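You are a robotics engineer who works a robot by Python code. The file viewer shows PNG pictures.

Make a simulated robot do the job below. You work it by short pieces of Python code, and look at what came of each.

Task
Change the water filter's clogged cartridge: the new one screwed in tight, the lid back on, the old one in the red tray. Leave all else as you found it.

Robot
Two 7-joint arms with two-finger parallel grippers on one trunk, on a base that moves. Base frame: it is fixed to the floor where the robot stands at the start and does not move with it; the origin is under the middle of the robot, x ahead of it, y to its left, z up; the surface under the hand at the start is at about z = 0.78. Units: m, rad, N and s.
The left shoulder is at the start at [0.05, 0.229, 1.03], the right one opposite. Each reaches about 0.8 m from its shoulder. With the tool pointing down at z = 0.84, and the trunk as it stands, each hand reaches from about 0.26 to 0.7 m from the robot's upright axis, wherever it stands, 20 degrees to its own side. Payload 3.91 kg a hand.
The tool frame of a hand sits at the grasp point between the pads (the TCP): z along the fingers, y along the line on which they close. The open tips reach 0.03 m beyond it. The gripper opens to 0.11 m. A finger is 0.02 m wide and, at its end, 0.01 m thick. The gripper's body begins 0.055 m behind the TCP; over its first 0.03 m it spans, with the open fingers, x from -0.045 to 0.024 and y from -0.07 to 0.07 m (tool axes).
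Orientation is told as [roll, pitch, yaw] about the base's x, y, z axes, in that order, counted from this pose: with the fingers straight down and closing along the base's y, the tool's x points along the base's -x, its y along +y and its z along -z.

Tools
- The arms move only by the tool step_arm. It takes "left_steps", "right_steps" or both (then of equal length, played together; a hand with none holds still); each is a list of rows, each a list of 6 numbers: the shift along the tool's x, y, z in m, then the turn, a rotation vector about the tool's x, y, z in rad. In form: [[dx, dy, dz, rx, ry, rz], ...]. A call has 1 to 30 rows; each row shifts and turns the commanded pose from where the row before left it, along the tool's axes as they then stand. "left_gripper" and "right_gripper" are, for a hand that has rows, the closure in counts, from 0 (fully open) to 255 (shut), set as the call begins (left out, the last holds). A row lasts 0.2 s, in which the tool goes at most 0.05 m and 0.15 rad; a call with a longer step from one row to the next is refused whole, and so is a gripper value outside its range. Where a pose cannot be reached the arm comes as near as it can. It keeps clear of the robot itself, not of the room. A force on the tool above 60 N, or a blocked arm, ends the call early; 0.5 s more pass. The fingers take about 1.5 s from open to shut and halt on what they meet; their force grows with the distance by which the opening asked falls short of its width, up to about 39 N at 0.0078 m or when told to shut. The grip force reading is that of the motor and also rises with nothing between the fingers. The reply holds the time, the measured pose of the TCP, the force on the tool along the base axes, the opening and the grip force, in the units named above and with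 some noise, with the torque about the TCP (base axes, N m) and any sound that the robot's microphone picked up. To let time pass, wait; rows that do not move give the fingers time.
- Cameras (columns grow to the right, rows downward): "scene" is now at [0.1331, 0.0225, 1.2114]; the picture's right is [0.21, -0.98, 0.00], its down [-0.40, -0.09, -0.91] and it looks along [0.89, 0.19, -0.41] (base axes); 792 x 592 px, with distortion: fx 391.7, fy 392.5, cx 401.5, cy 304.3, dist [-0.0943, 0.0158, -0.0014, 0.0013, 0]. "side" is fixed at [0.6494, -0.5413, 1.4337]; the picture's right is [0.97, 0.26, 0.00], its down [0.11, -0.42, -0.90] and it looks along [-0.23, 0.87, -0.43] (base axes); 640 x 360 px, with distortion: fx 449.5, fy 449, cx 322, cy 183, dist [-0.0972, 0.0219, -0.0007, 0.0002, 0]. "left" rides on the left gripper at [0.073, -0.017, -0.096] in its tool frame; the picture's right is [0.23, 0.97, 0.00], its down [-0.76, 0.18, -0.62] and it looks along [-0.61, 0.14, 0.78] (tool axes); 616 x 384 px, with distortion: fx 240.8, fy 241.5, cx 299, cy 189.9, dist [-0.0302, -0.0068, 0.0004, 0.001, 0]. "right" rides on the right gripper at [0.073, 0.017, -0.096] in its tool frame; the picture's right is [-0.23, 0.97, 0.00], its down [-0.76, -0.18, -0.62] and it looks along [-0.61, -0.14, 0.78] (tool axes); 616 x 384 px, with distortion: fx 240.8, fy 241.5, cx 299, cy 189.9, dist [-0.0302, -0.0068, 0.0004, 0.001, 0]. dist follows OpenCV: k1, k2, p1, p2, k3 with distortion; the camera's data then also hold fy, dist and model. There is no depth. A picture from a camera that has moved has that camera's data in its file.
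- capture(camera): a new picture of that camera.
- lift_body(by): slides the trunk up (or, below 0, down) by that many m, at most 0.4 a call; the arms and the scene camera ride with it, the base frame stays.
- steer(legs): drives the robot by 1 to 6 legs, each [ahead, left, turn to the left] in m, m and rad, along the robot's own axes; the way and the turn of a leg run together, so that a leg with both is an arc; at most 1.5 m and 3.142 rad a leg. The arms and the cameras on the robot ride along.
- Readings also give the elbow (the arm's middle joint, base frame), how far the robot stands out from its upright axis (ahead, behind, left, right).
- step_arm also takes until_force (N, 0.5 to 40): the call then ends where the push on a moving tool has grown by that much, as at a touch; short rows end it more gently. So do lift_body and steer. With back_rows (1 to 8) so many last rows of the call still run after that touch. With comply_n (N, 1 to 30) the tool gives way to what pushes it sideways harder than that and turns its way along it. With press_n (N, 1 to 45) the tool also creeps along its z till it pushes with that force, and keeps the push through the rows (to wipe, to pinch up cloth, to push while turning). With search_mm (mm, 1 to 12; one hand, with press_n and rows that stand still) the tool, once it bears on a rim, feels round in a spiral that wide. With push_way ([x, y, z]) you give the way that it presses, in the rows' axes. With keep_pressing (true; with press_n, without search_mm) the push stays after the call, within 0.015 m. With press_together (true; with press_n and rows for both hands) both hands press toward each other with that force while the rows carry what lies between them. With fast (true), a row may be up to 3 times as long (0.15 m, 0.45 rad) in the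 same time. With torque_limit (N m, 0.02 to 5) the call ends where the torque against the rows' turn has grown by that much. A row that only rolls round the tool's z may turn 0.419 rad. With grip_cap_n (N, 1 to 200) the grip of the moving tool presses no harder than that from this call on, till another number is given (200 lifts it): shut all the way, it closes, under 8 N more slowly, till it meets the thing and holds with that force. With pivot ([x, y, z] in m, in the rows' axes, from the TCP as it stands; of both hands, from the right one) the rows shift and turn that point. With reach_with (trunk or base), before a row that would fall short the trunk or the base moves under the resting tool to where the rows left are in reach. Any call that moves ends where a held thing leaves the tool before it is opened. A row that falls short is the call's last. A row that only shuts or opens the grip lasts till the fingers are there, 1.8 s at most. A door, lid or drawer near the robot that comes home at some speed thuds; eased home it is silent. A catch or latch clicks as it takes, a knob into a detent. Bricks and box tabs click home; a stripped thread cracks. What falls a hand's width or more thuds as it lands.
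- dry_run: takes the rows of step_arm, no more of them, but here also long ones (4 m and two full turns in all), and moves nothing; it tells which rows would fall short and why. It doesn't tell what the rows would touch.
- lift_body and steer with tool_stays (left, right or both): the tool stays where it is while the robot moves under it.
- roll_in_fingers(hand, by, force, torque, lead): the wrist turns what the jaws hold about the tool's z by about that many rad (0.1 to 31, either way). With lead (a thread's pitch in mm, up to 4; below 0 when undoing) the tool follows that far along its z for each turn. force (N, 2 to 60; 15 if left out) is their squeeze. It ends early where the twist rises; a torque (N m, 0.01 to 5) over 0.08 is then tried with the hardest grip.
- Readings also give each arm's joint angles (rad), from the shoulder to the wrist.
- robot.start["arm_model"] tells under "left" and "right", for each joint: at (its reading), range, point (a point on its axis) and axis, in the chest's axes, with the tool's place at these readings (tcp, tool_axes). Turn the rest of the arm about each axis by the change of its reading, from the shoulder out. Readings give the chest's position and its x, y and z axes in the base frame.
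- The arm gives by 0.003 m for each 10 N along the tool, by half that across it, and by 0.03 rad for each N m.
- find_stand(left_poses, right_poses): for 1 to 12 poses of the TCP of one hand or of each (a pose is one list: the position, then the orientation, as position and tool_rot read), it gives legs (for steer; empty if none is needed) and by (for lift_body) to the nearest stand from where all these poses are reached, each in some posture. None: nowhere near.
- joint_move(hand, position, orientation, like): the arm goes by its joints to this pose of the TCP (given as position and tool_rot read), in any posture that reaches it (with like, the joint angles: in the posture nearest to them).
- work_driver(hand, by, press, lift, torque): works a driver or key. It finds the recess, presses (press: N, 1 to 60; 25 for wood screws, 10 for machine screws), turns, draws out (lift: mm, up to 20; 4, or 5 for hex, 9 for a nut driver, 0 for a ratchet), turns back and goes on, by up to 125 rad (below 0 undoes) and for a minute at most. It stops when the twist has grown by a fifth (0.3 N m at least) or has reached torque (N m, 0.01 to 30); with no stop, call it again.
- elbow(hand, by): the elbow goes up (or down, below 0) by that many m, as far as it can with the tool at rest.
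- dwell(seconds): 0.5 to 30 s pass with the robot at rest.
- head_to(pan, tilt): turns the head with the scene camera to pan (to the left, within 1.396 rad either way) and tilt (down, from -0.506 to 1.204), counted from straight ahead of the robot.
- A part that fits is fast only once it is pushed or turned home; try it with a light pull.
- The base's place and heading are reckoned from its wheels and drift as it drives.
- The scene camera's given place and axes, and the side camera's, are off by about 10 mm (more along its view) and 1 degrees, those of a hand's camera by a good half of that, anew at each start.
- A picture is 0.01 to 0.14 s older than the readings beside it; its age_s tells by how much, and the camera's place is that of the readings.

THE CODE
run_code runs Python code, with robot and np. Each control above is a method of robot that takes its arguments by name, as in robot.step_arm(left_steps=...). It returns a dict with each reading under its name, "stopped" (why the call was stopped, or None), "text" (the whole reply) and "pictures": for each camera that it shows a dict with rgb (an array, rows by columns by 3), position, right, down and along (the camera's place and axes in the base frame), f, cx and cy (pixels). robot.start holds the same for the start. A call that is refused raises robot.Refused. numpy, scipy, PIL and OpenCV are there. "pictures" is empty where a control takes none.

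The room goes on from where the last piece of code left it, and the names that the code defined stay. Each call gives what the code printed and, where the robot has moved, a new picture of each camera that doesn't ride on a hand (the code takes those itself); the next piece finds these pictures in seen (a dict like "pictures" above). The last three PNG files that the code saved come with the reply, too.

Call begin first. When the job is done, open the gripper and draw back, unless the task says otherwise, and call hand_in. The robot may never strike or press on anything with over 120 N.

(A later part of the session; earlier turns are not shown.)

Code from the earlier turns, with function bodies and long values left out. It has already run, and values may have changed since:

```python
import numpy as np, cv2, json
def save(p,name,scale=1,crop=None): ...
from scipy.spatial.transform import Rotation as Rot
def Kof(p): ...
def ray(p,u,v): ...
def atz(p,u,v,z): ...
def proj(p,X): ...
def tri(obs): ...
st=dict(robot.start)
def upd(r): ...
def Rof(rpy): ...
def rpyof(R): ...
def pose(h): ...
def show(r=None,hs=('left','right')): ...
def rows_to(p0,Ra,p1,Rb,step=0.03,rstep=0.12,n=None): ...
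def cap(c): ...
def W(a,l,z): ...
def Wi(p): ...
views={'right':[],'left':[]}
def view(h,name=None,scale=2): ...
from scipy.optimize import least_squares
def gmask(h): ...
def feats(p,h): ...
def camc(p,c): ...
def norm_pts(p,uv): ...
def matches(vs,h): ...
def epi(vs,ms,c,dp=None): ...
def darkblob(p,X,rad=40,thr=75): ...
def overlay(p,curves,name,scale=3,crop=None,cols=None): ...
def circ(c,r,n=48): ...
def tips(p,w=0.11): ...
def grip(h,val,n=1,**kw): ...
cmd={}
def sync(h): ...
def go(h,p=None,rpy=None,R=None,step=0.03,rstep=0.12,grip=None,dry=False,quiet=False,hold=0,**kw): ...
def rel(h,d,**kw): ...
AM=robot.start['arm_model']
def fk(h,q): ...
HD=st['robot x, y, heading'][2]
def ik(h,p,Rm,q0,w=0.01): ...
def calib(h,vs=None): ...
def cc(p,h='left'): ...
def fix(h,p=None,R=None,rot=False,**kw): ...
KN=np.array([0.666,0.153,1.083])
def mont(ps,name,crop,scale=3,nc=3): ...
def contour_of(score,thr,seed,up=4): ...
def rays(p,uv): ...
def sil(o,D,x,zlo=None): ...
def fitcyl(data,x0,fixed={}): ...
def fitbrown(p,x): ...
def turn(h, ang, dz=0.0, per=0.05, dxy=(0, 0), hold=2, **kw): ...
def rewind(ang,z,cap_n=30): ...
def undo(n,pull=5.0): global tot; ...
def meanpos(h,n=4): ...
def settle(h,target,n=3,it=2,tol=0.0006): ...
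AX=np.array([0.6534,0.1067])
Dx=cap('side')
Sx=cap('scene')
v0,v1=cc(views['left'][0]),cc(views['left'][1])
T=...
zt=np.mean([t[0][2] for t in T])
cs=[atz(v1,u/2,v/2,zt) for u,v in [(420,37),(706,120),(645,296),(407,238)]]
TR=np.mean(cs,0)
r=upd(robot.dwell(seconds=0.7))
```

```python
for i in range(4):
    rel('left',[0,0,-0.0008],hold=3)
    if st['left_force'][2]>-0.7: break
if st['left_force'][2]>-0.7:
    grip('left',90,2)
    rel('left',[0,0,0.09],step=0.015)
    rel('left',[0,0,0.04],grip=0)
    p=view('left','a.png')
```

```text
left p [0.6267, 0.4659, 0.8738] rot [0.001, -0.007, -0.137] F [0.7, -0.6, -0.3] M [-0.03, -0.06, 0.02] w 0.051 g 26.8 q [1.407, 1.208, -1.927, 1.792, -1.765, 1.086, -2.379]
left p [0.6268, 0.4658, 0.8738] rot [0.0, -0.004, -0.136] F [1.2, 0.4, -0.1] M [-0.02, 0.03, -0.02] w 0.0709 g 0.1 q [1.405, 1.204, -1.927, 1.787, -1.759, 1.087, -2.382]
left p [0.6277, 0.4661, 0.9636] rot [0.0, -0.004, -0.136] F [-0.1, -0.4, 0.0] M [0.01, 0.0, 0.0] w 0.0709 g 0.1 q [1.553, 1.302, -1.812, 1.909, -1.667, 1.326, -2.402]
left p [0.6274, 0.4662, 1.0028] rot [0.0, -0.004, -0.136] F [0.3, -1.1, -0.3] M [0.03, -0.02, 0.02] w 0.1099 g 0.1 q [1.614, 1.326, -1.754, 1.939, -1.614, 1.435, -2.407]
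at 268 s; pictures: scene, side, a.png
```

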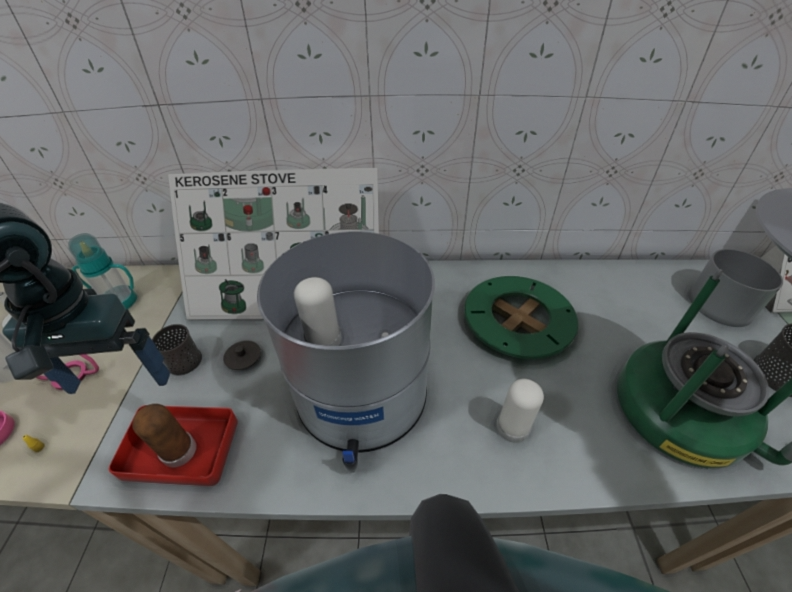

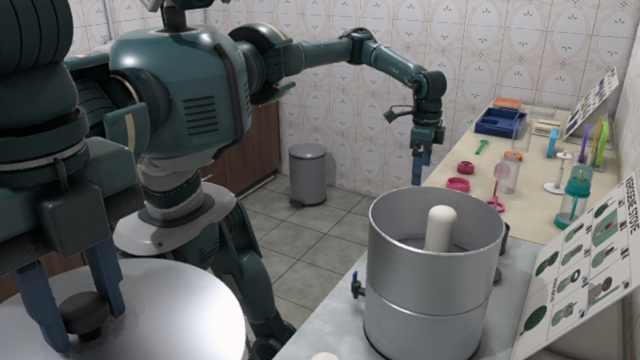

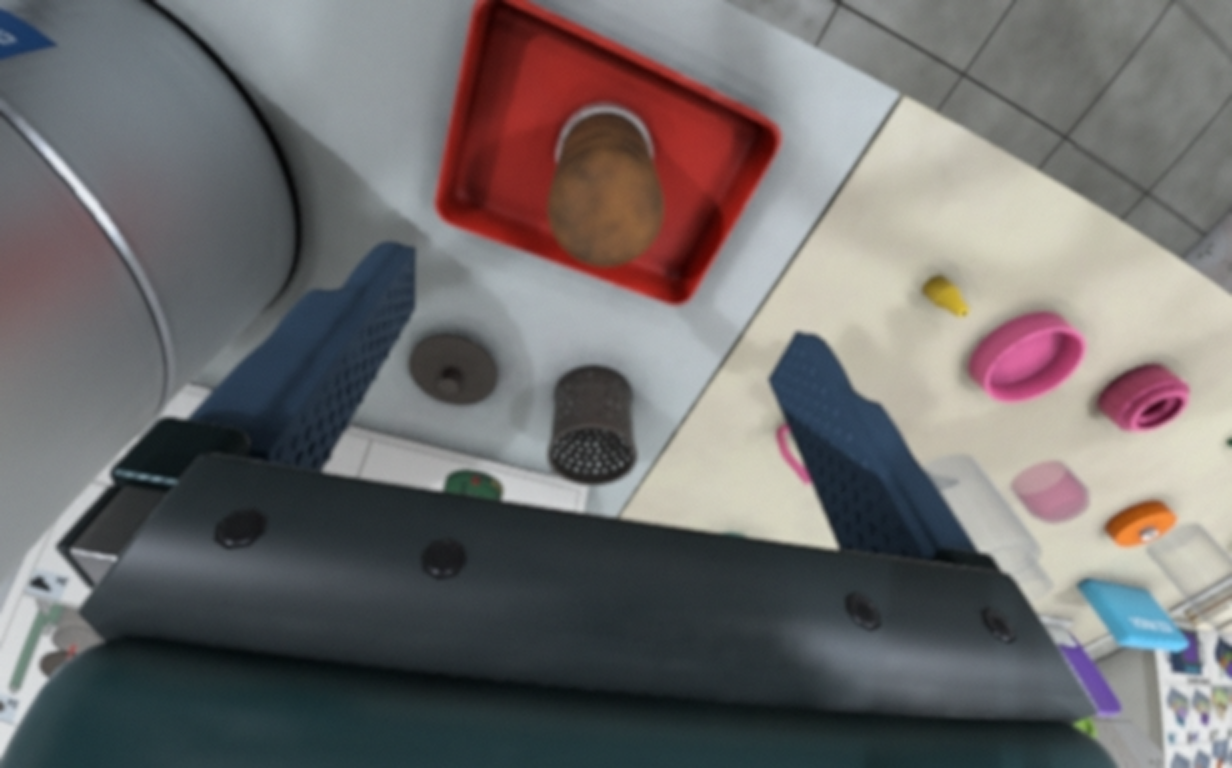

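```python
go('left',[TR[0],TR[1],1.16],[0,0,HD],step=0.03,quiet=True)
go('left',[*AX,1.16],[0,0,HD],step=0.03,quiet=True,grip=108)
VS=[]
for z,yaw in [(1.06,0.0),(1.06,1.5),(1.06,3.0),(1.06,4.4)]:
    go('left',[*AX,z],[0,0,HD+yaw],step=0.02); VS.append(view('left'))
mont(VS,'a.png',(240,40,380,160),5,2)
save(VS[0],'b.png',2)
```

```text
left p [0.655, 0.104, 1.0582] rot [0.001, 0.0, -0.235] F [-0.1, -0.1, 0.0] M [-0.01, -0.02, 0.01] w 0.0637 g 0.0 q [1.682, 0.227, -1.688, 1.304, -1.442, 1.513, -2.054]
left p [0.6537, 0.1058, 1.0602] rot [0.0, -0.003, 1.267] F [-0.2, 0.9, 0.5] M [0.01, -0.01, 0.02] w 0.0637 g 0.1 q [1.728, 0.227, -1.758, 1.314, -1.384, 1.464, -0.557]
left p [0.6546, 0.1047, 1.0589] rot [0.0, 0.005, 2.76] F [0.8, 0.9, 0.5] M [0.02, 0.02, 0.0] w 0.0637 g 0.1 q [1.784, 0.215, -1.84, 1.312, -1.312, 1.41, 0.925]
left p [0.6542, 0.1048, 1.0585] rot [-0.001, 0.004, -2.118] F [0.1, 0.0, 0.4] M [0.0, -0.01, 0.03] w 0.0637 g 0.0 q [1.847, 0.19, -1.946, 1.311, -1.22, 1.344, 2.307]
at 284 s; pictures: scene, side, a.png, b.png
```

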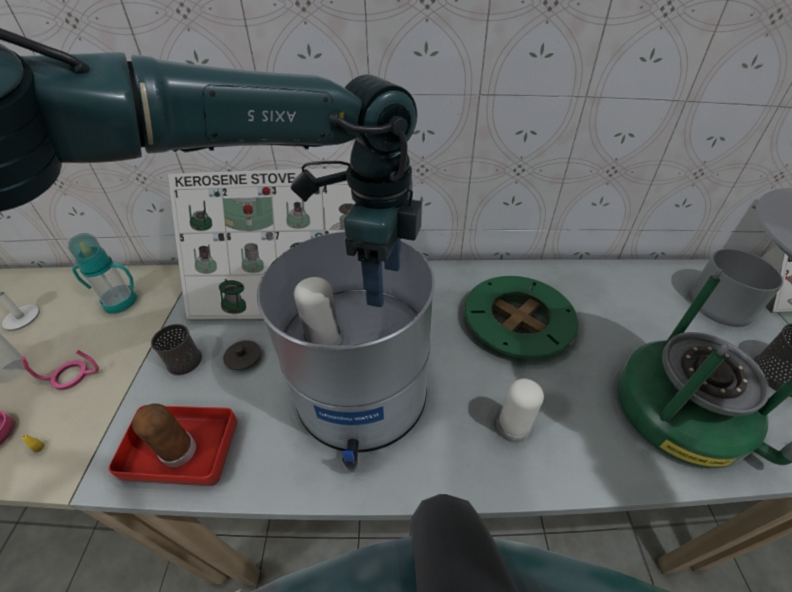

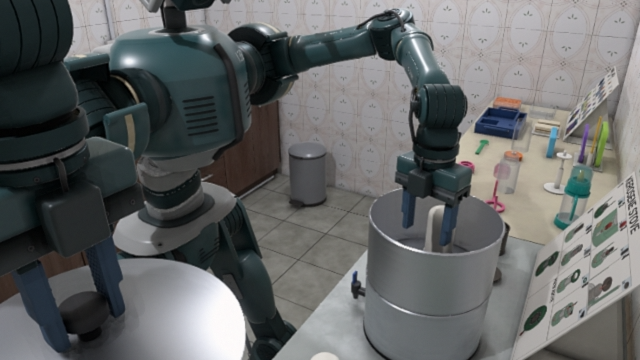

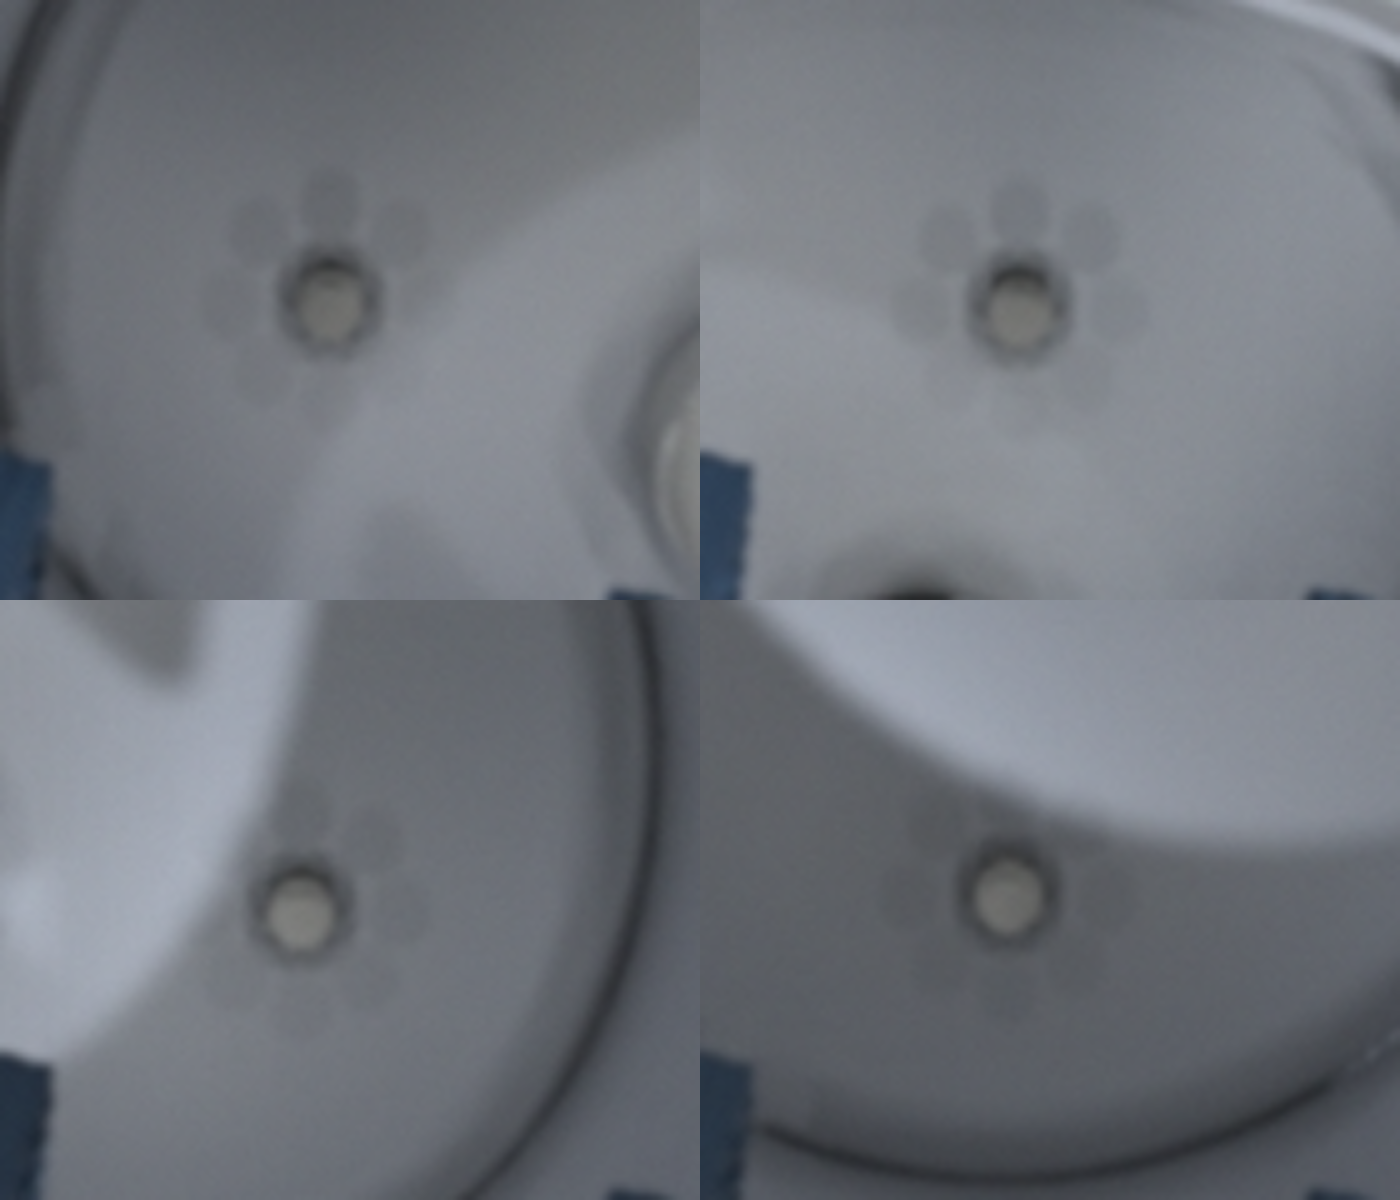

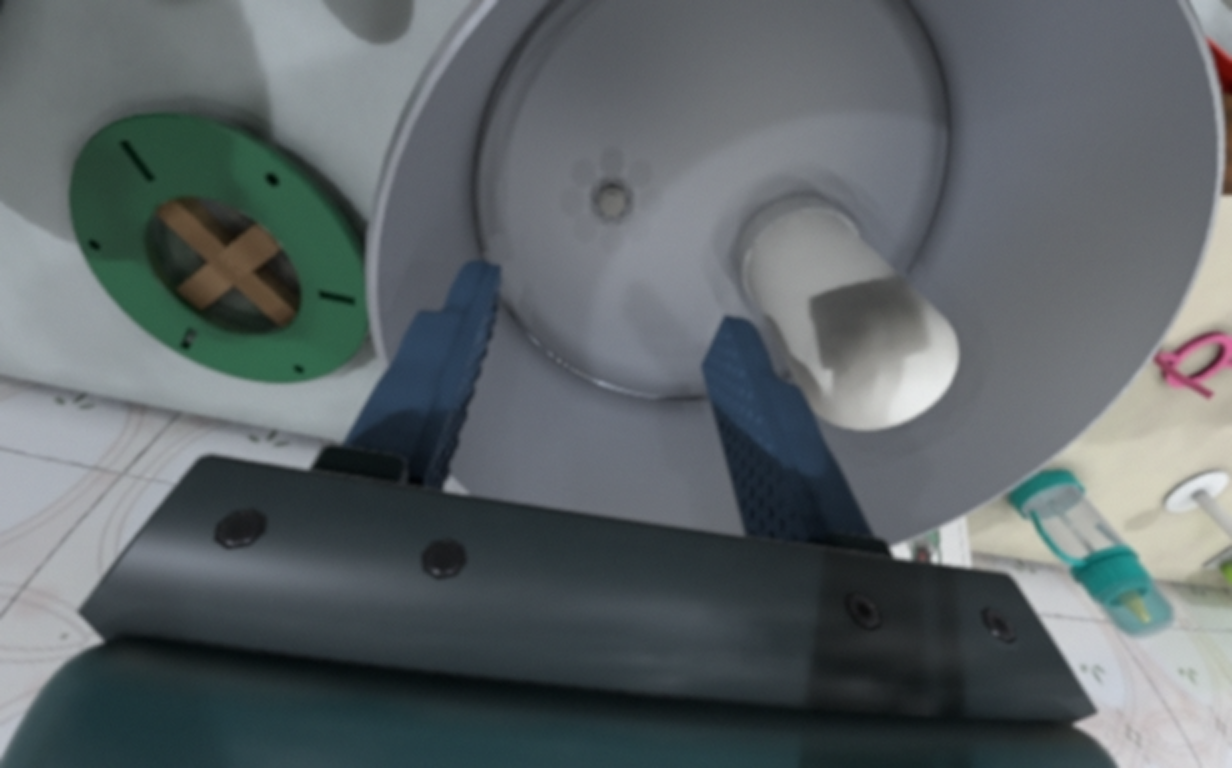

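```python
obs=[]
for p,(x,y) in zip(VS,[(329,306),(320,312),(299,313),(308,297)]):
    obs.append((cc(p),240+(x+.5)/5-.5,40+(y+.5)/5-.5))
STUD,e=tri(obs);print(STUD,e)
for o in obs: print(atz(*o,STUD[2]))
# new cartridge from the earlier left view
p=[v for v in views['left'] if abs(v['tcp'][2]-1.04)<0.003][0]
print(atz(cc(p),98,107,0.89), atz(cc(views['right'][4],'right'),126,59,0.89))
go('left',[*AX,1.15],[0,0,HD+2.2],quiet=True)
go('left',[*AX,1.15],[0,0,HD],quiet=True)
NC=np.array([0.525,-0.062])
print(Wi([*NC,0]))
for yaw in (0,1.5): 
    print(ik('left',[*NC,0.875],Rof([0,0,HD+yaw]),np.array(st['left_joint angles'])+[0,0,0,0,0,0,yaw]))
go('left',[*NC,1.15],dry=True)
go('left',[*NC,0.875],dry=True)
```

```text
[0.6522 0.1062 0.9296] [0.0011694095841520901, 0.0008363161955673538, 0.00028735221544986395, 0.0012456984590188127]
[0.6524 0.1051 0.9296]
[0.653  0.1064 0.9296]
[0.652  0.1065 0.9296]
[0.6512 0.1071 0.9296]
[ 0.5288 -0.0642  0.89  ] [ 0.5278 -0.065   0.89  ]
[ 0.4333 -0.1679  0.    ]
(array([ 1.2842, -0.3746, -1.8179,  0.8068, -1.6721,  1.288 , -1.9098]), np.float64(0.00010731284136978606), array([ 0.3186,  0.0976, -0.0842]))
(array([ 1.2843, -0.3745, -1.8178,  0.8069, -1.6721,  1.288 , -0.4098]), np.float64(0.00010726230614655237), array([ 0.3186,  0.0976, -0.0842]))
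every row is in reach
every row is in reach
at 293 s; pictures: scene, side
```

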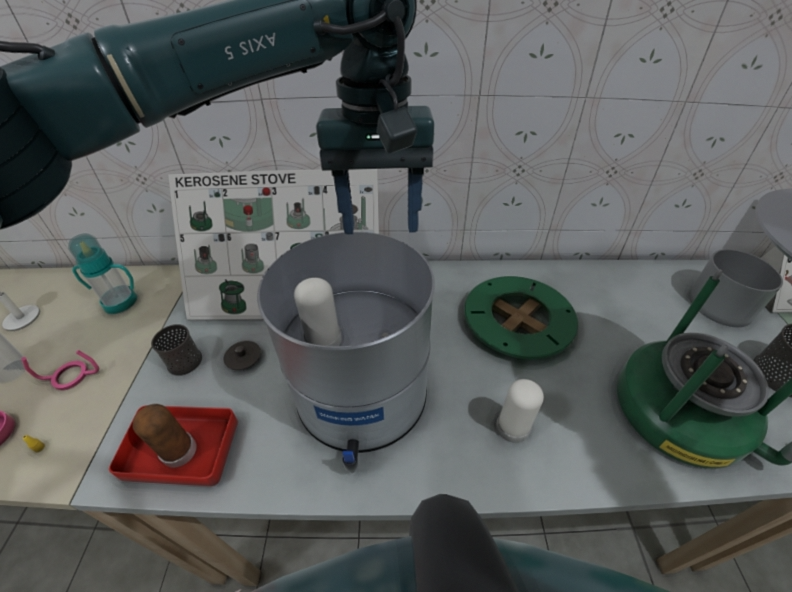

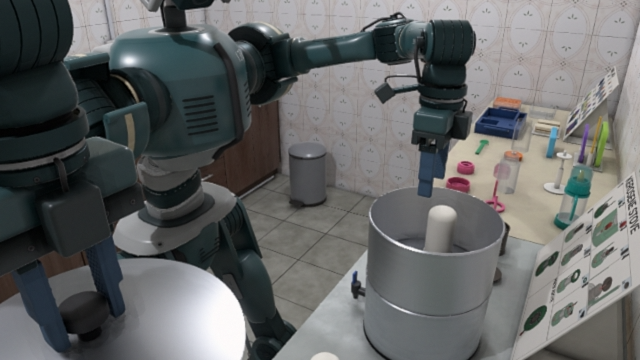

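```python
NC=np.array([0.528,-0.064])
def armgap(h='left'):
    cp=np.array(st['chest position']);CA=np.array(st['chest axes']).T
    pts=fk(h,st[h+'_joint angles'])[2]@CA.T+cp
    seg=np.vstack([np.linspace(pts[1],pts[3],20),np.linspace(pts[3],pts[5],20)])
    rim=circ([KN[0],KN[1],1.045],0.113,72)
    return round(float(np.min(np.linalg.norm(seg[:,None]-rim[None],axis=2))),3),Wi(pts[3])
go('left',[*NC,1.15],step=0.025);print(armgap())
VN=[]
for z,yaw in [(1.04,0.0),(0.98,-0.6),(0.98,1.6),(0.96,0.5)]:
    go('left',[*NC,z],[0,0,HD+yaw],step=0.02); VN.append(view('left'));print(armgap())
mont(VN,'a.png',(220,30,400,190),4,2)
```

```text
left p [0.5316, -0.0684, 1.1493] rot [-0.004, 0.003, -0.235] F [0.4, -0.4, 0.5] M [-0.06, 0.01, 0.0] w 0.0637 g 0.0 q [1.822, -0.346, -1.541, 0.871, -1.351, 1.677, -1.887]
(0.268, array([0.3271, 0.1037, 1.3019]))
left p [0.5314, -0.0695, 1.0371] rot [-0.004, 0.003, -0.235] F [0.2, -0.8, 0.6] M [0.0, -0.05, 0.03] w 0.0637 g 0.0 q [1.63, -0.328, -1.672, 0.956, -1.452, 1.501, -1.843]
(0.198, array([0.3377, 0.1081, 1.2454]))
left p [0.5324, -0.0691, 0.9787] rot [-0.002, -0.003, -0.833] F [0.6, 0.6, -0.3] M [-0.04, 0.02, 0.02] w 0.0637 g 0.1 q [1.518, -0.34, -1.738, 0.93, -1.52, 1.417, -2.449]
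(0.155, array([0.3364, 0.1054, 1.2121]))
left p [0.5329, -0.0694, 0.9785] rot [-0.005, 0.003, 1.364] F [-0.7, 0.1, -0.2] M [-0.02, 0.0, 0.02] w 0.0637 g 0.0 q [1.532, -0.346, -1.765, 0.925, -1.492, 1.403, -0.255]
(0.156, array([0.3359, 0.1038, 1.2156]))
left p [0.533, -0.0683, 0.9589] rot [-0.002, 0.0, 0.266] F [0.2, 0.0, 0.2] M [-0.01, 0.0, -0.02] w 0.0637 g 0.0 q [1.489, -0.349, -1.773, 0.908, -1.525, 1.384, -1.363]
(0.142, array([0.3343, 0.1024, 1.2033]))
at 307 s; pictures: scene, side, a.png
```

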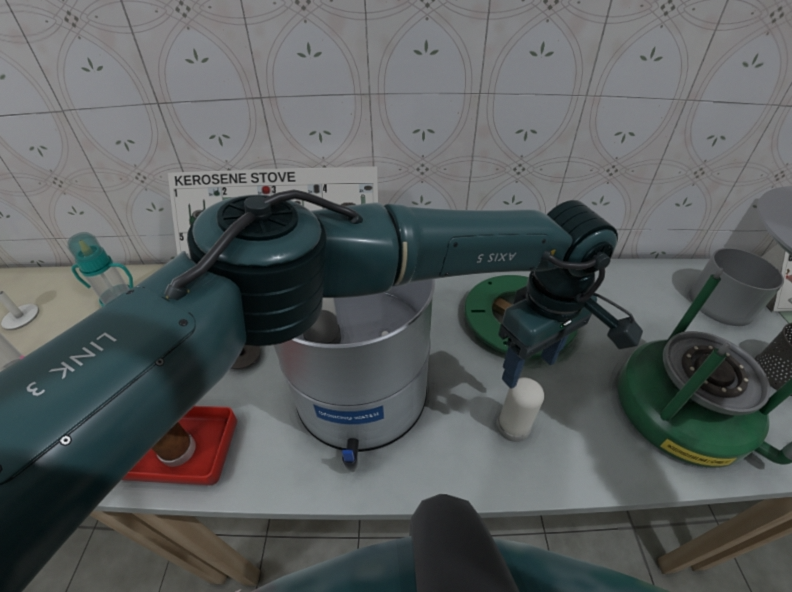

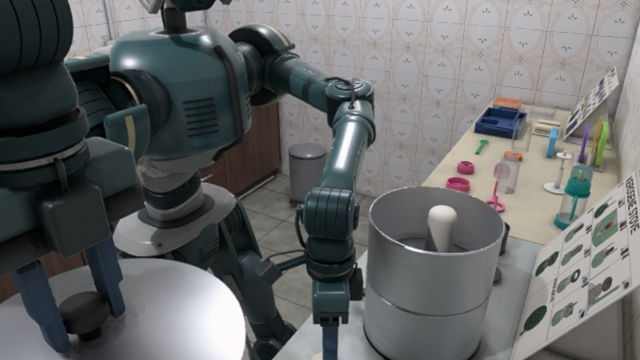

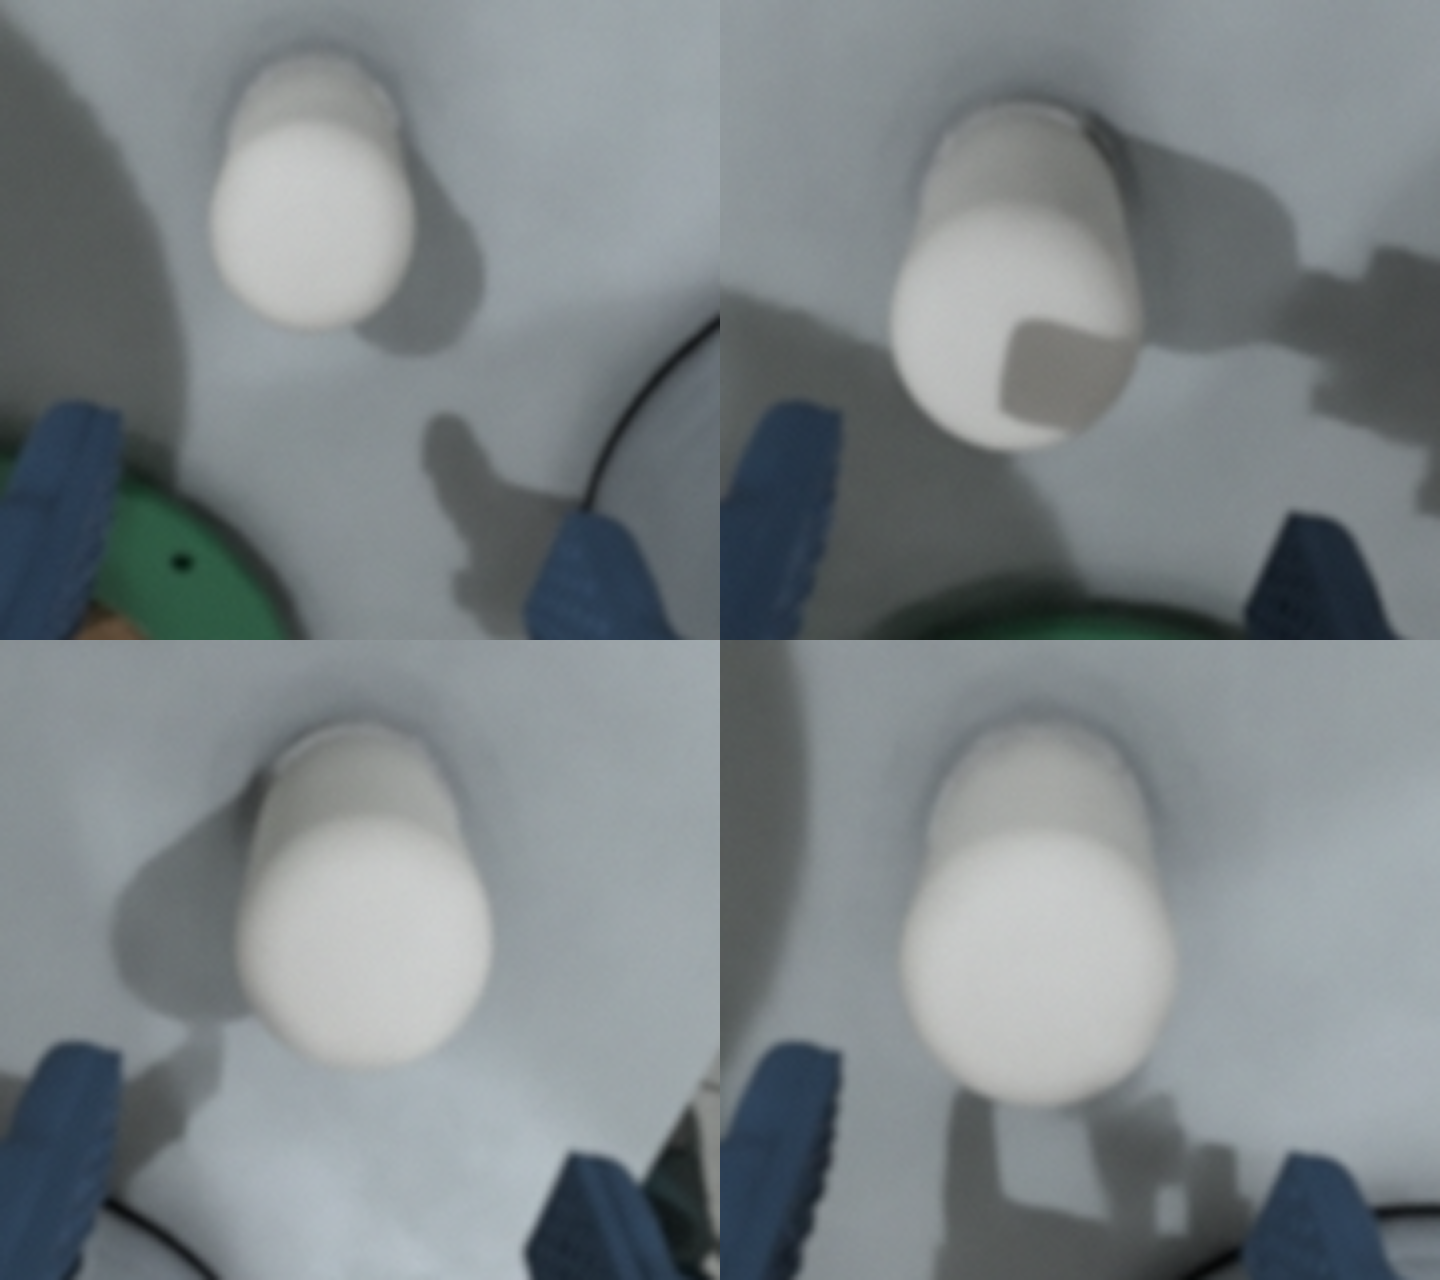

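```python
def fitwhite(p,x,up=22):
    q=cc(p);im=cv2.GaussianBlur(p['rgb'].astype(np.float32),(0,0),0.7); seed=proj(q,[x[0],x[1],x[2]-0.005])[0]
    sc=im[...,0]-im[...,2]
    c=contour_of(sc,-3,seed)[::6]; c=c[c[:,1]>seed[1]-up]
    return (q['position'],rays(q,c)),c
x0=[NC[0],NC[1],0.885,0.025,0.005]
dd=[fitwhite(p,x0,10) for p in VN]
ims=[]
for p,(d,c) in zip(VN,dd):
    im=p['rgb'].copy()
    for u,v in c: im[int(round(v)),int(round(u))]=(255,0,0)
    ims.append(im)
mont(ims,'a.png',(220,30,400,190),4,2)
XN=fitcyl([d for d,c in dd],x0,{4:0.005});print(XN)
for d,c in dd: print(fitcyl([d],XN,{2:XN[2],3:XN[3],4:XN[4]}))
```

```text
rms mm 3.9835407634049744
[ 0.5262 -0.0769  0.8832  0.0257  0.005 ]
rms mm 0.45801685180807705
[ 0.5256 -0.0754  0.8832  0.0257  0.005 ]
rms mm 5.5145744834082935
[ 0.5273 -0.0789  0.8832  0.0257  0.005 ]
rms mm 0.29293243923567425
[ 0.5263 -0.0775  0.8832  0.0257  0.005 ]
rms mm 0.7964143063904293
[ 0.5254 -0.0763  0.8832  0.0257  0.005 ]
at 307 s; pictures: a.png
```

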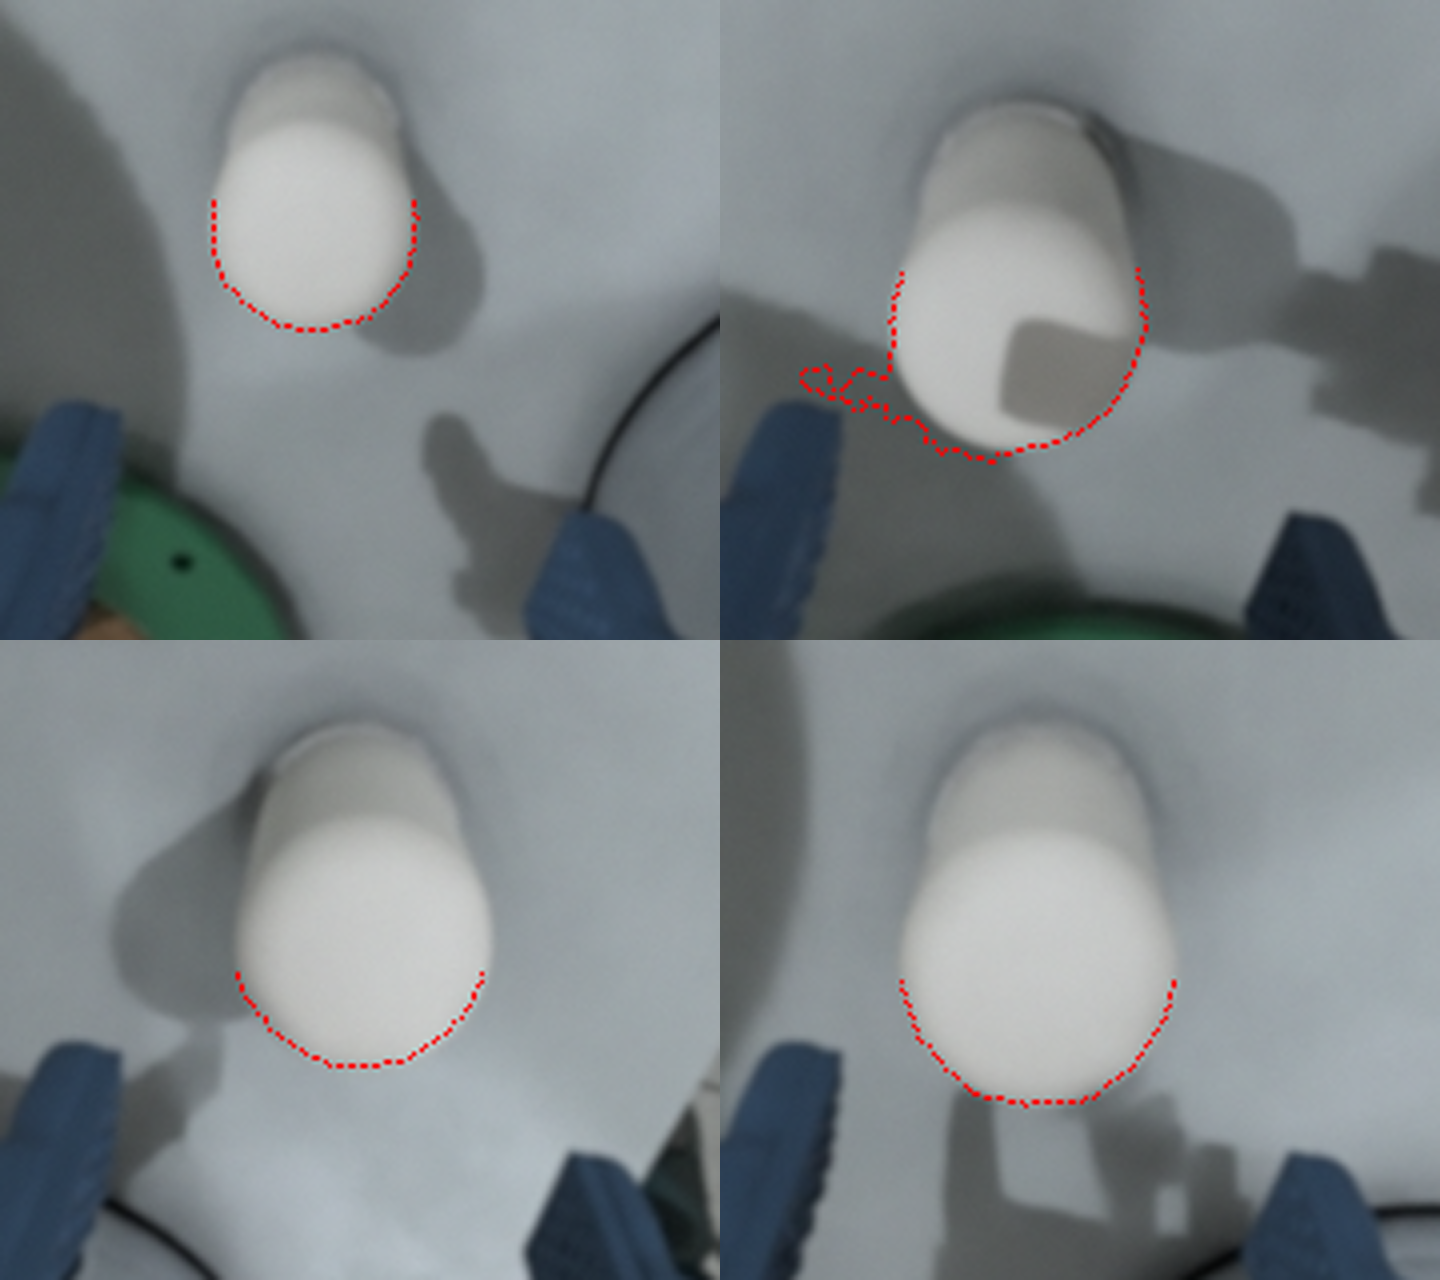

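```python
NC=np.array([0.526,-0.077])
cmd['left']=(np.array(st['left_position']),Rof([-0.003,0.0,st['left_tool_rot'][2]]))
go('left',[*NC,0.94],[0,0,HD+0.3],grip=95,hold=2)
go('left',[*NC,0.872],dry=True)
r=go('left',[*NC,0.90],step=0.005,until_force=4);print(armgap())
p=view('left','a.png')
d,c=fitwhite(p,XN,20);print(fitcyl([d],XN,{2:XN[2],3:XN[3],4:XN[4]}))
```

```text
left p [0.5251, -0.0782, 0.9414] rot [0.001, 0.001, 0.044] F [-0.6, 0.2, 0.9] M [-0.01, 0.01, 0.01] w 0.0685 g 0.0 q [1.445, -0.396, -1.794, 0.843, -1.541, 1.365, -1.593]
left hand would fall short: row 3 (row 3: joint 2 at its end (1 is at the shoulder); short by 0.023 m and 0.0 rad; the last pose is in reach with the trunk moved by -0.15 m; with reach_with the robot looks for a place from which the rows are in reach)
left p [0.5251, -0.0759, 0.9009] rot [-0.001, 0.0, 0.046] F [0.2, -0.1, -0.2] M [-0.01, 0.02, 0.0] w 0.0685 g 0.0 q [1.246, -0.408, -1.632, 0.754, -1.826, 1.403, -1.648]
(0.103, array([0.313 , 0.0863, 1.1458]))
rms mm 5.283136839857405
[ 0.5331 -0.0707  0.8832  0.0257  0.005 ]
at 310 s; pictures: scene, side, a.png
```

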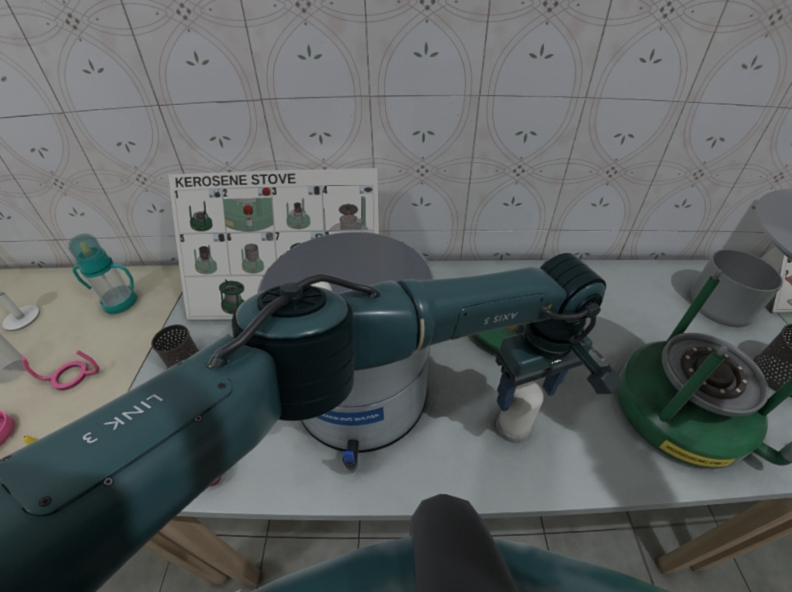

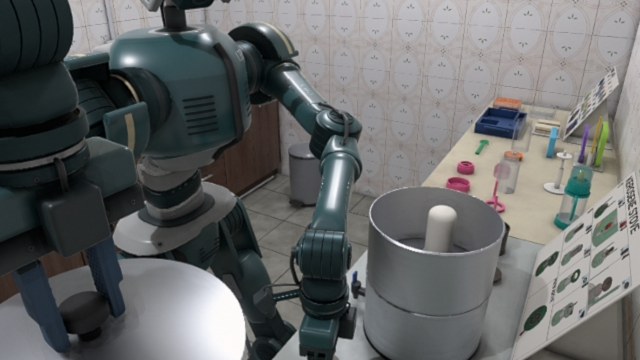

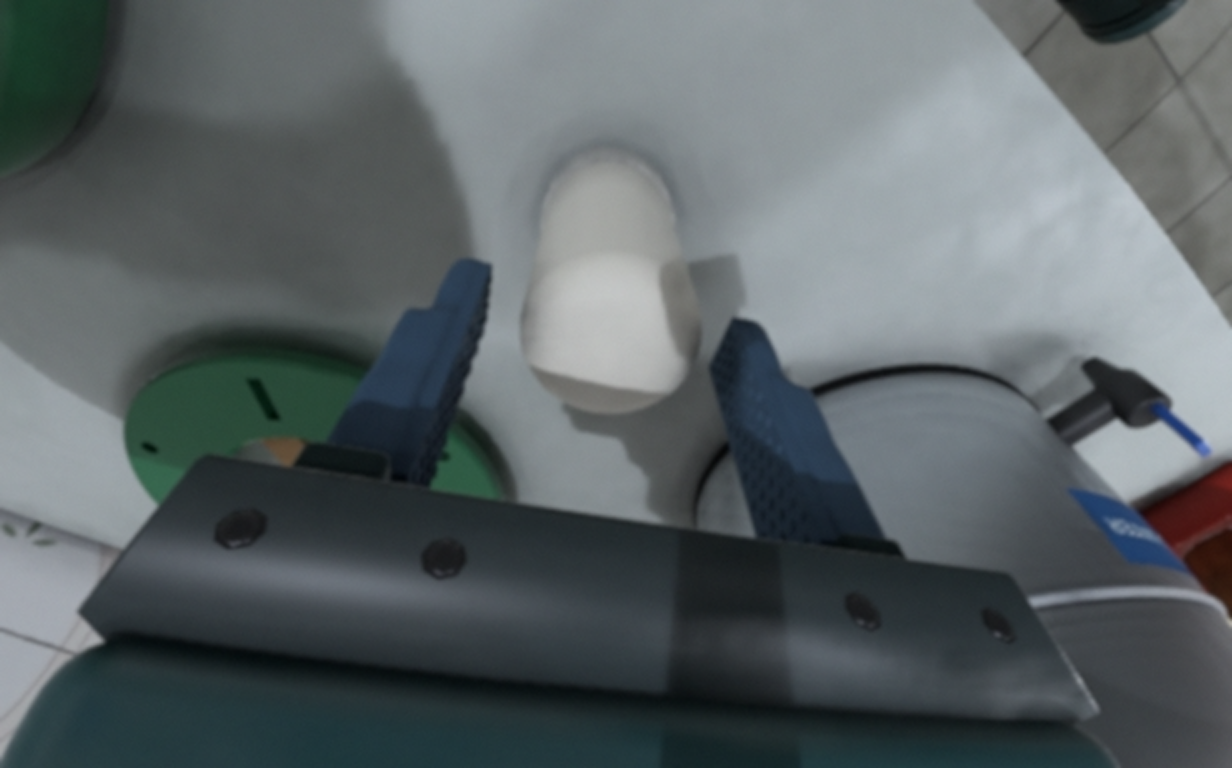

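```python
def scan(dzs,target,yaw):
    cp0=np.array(st['chest position']);CA=np.array(st['chest axes']).T
    rim=circ([KN[0],KN[1],1.045],0.113,72);lo,hi=np.array(AM['left']['range']).T
    for dz in dzs:
        cp=cp0+[0,0,dz];pc=CA.T@(np.array(target)-cp);Rc=CA.T@Rof([0,0,yaw]);q=np.array(st['left_joint angles'])
        out=[]
        for q3 in (-2.3,-2.0,-1.8,-1.6,-1.4,-1.2):
            def f(x):
                a,b,_=fk('left',x); return np.r_[(a-pc)*10,Rot.from_matrix(b.T@Rc).as_rotvec(),x[2]-q3]
            s=least_squares(f,q); pts=fk('left',s.x)[2]@CA.T+cp
            seg=np.vstack([np.linspace(pts[1],pts[3],20),np.linspace(pts[3],pts[5],20)])
            out.append((q3,round(s.x[1],3),round(float(np.min(np.linalg.norm(seg[:,None]-rim[None],axis=2))),3),round(pts[3][2],3)))
        print(dz,[tuple(float(v) for v in o) for o in out])
print(st['chest position'])
scan([0,-0.03,-0.06,-0.1,-0.15],[*NC,0.875],0.046)
scan([0],[*NC,0.90],0.046)
```

```text
[0.1482, 0.2081, 1.2352]
0 [(-2.3, -0.541, 0.12, 1.194), (-2.0, -0.474, 0.108, 1.168), (-1.8, -0.448, 0.1, 1.148), (-1.6, -0.437, 0.096, 1.128), (-1.4, -0.443, 0.094, 1.11), (-1.2, -0.465, 0.097, 1.094)]
-0.03 [(-2.3, -0.527, 0.117, 1.193), (-2.0, -0.449, 0.102, 1.162), (-1.8, -0.419, 0.092, 1.138), (-1.6, -0.407, 0.084, 1.114), (-1.4, -0.413, 0.082, 1.092), (-1.2, -0.439, 0.086, 1.072)]
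-0.06 [(-2.3, -0.52, 0.116, 1.19), (-2.0, -0.433, 0.097, 1.156), (-1.8, -0.399, 0.085, 1.13), (-1.6, -0.386, 0.075, 1.103), (-1.4, -0.393, 0.072, 1.077), (-1.2, -0.421, 0.077, 1.054)]
-0.1 [(-2.3, -0.515, 0.115, 1.184), (-2.0, -0.42, 0.093, 1.148), (-1.8, -0.383, 0.077, 1.119), (-1.6, -0.369, 0.065, 1.089), (-1.4, -0.377, 0.061, 1.06), (-1.2, -0.407, 0.069, 1.033)]
-0.15 [(-2.3, -0.513, 0.113, 1.172), (-2.0, -0.413, 0.089, 1.136), (-1.8, -0.374, 0.071, 1.107), (-1.6, -0.359, 0.056, 1.075), (-1.4, -0.367, 0.053, 1.044), (-1.2, -0.4, 0.063, 1.014)]
0 [(-2.3, -0.529, 0.134, 1.218), (-2.0, -0.453, 0.12, 1.188), (-1.8, -0.423, 0.111, 1.165), (-1.6, -0.411, 0.103, 1.142), (-1.4, -0.417, 0.098, 1.12), (-1.2, -0.442, 0.098, 1.101)]
at 310 s; pictures: none, as the robot has not moved
```

```python
go('left',[*NC,1.0],step=0.015,quiet=True)
go('left',[*NC,1.16],step=0.03,quiet=True)
r=upd(robot.steer(legs=[[0,-0.045,0]])); print(r['stopped'],st['robot x, y, heading'])
upd(robot.dwell(seconds=1.0));sync('left');sync('right');HD=st['robot x, y, heading'][2]
go('left',[*AX,1.16],[0,0,HD],step=0.03,grip=108)
VS=[]
for z,yaw in [(1.06,0.0),(1.06,1.5),(1.06,3.0),(1.06,4.4)]:
    go('left',[*AX,z],[0,0,HD+yaw],step=0.02); VS.append(view('left'))
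mont(VS,'a.png',(240,40,380,160),5,2)
```

```text
None [0.1353, 0.1658, -0.256]
left p [0.6519, 0.1079, 1.1601] rot [0.0, -0.004, -0.254] F [0.3, 0.0, -0.3] M [-0.01, -0.01, -0.02] w 0.0636 g 0.1 q [1.737, 0.346, -1.44, 1.347, -1.463, 1.784, -2.117]
left p [0.6528, 0.106, 1.0608] rot [0.003, -0.003, -0.251] F [-0.2, 1.0, 0.1] M [0.01, -0.03, 0.0] w 0.0636 g 0.0 q [1.576, 0.37, -1.52, 1.415, -1.58, 1.623, -2.093]
left p [0.6523, 0.1074, 1.0602] rot [-0.001, -0.005, 1.241] F [0.0, 0.4, 0.1] M [0.02, -0.02, -0.03] w 0.0636 g 0.0 q [1.569, 0.374, -1.524, 1.415, -1.58, 1.62, -0.6]
left p [0.6527, 0.1075, 1.0593] rot [-0.004, 0.0, 2.75] F [-0.8, 0.0, 0.6] M [0.0, 0.01, -0.02] w 0.0636 g 0.1 q [1.559, 0.374, -1.511, 1.417, -1.592, 1.627, 0.908]
left p [0.6534, 0.1064, 1.0603] rot [-0.002, -0.001, -2.14] F [-0.4, 0.5, -1.0] M [-0.01, -0.01, 0.02] w 0.0636 g 0.0 q [1.56, 0.374, -1.515, 1.412, -1.587, 1.62, 2.297]
at 330 s; pictures: scene, side, a.png
```

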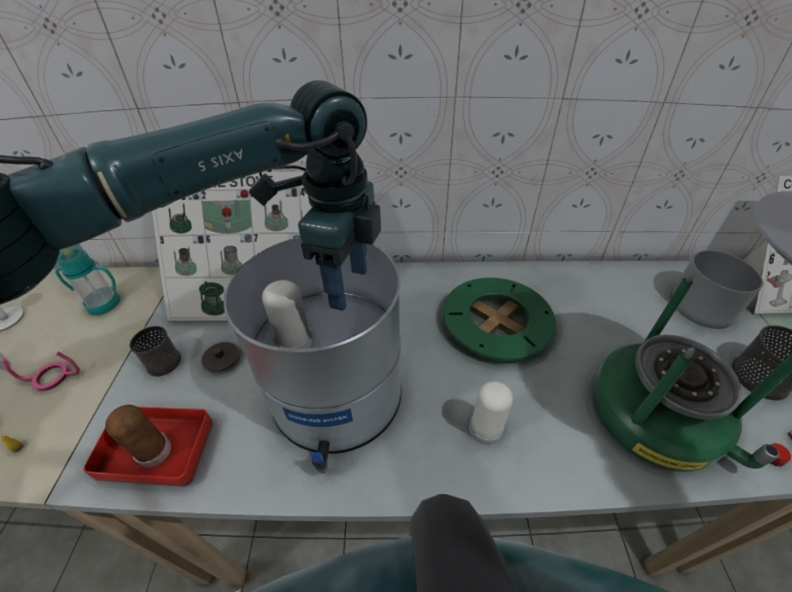

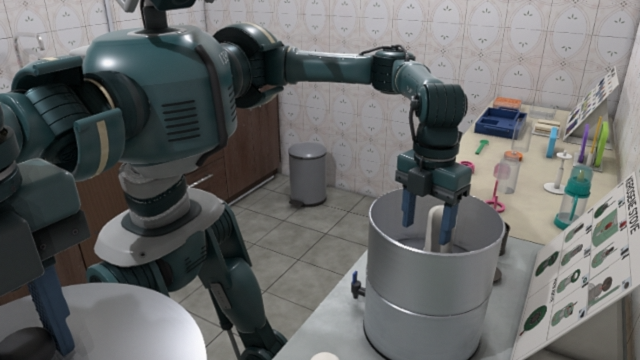

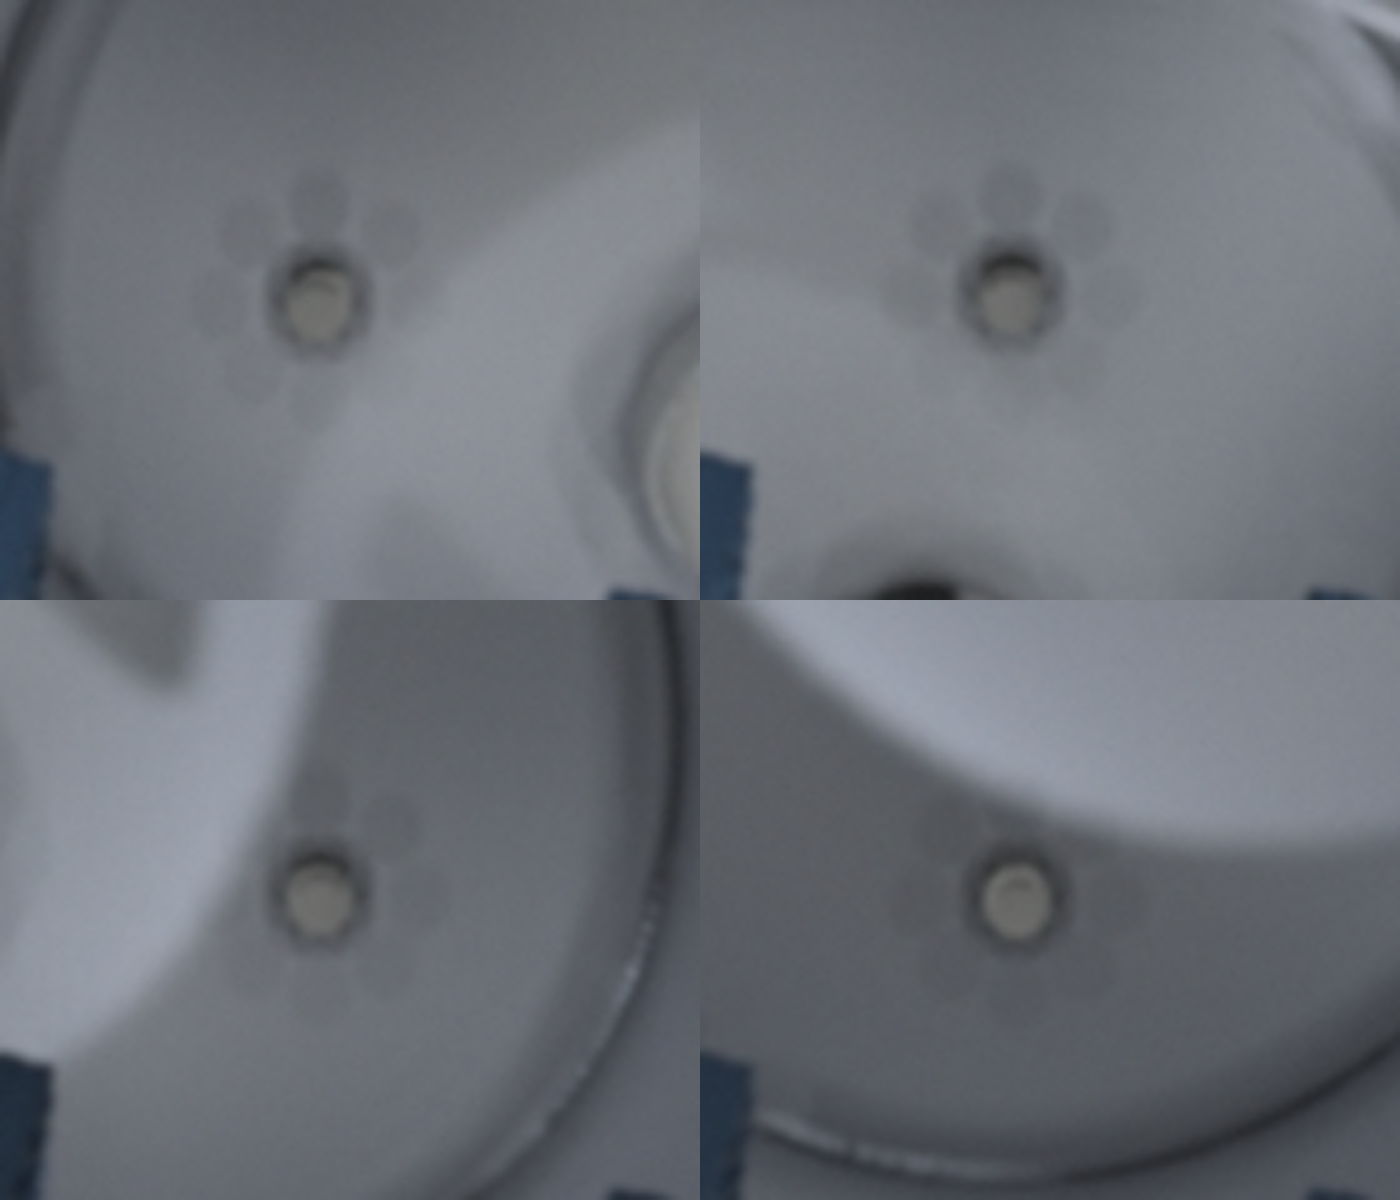

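```python
obs=[]
for p,(x,y) in zip(VS,[(318,308),(310,301),(320,303),(318,302)]):
    obs.append((cc(p),240+(x+.5)/5-.5,40+(y+.5)/5-.5))
STUD2,e=tri(obs);print(STUD2,e,STUD2-STUD)
for o in obs: print(atz(*o,STUD2[2]))
go('left',[*AX,1.16],[0,0,HD+2.2],quiet=True)
go('left',[*AX,1.16],[0,0,HD+0.3],quiet=True)
NC2=NC+(STUD2-STUD)[:2]
go('left',[*NC2,1.16],step=0.025,grip=95,quiet=True)
go('left',[*NC2,0.872],dry=True)
go('left',[*NC2,0.96],step=0.02);print(armgap())
p=view('left','a.png')
d,c=fitwhite(p,[*NC2,*XN[2:]],20);print(fitcyl([d],XN,{2:XN[2],3:XN[3],4:XN[4]}))
```

```text
[0.6522 0.1067 0.9321] [0.0009448554927420234, 0.0006212195170608444, 0.0014055374135551043, 0.0009766160105774374] [0.0001 0.0004 0.0025]
[0.6524 0.1058 0.9321]
[0.6525 0.1061 0.9321]
[0.651  0.1075 0.9321]
[0.6529 0.1074 0.9321]
every row is in reach
left p [0.5259, -0.0771, 0.9598] rot [0.002, 0.0, 0.048] F [-0.2, 0.4, 0.6] M [0.0, -0.01, 0.02] w 0.0687 g 0.0 q [1.464, -0.201, -1.702, 1.117, -1.616, 1.428, -1.51]
(0.137, array([0.3499, 0.1475, 1.1928]))
rms mm 1.0835068329829105
[ 0.526  -0.0746  0.8832  0.0257  0.005 ]
at 343 s; pictures: scene, side, a.png
```

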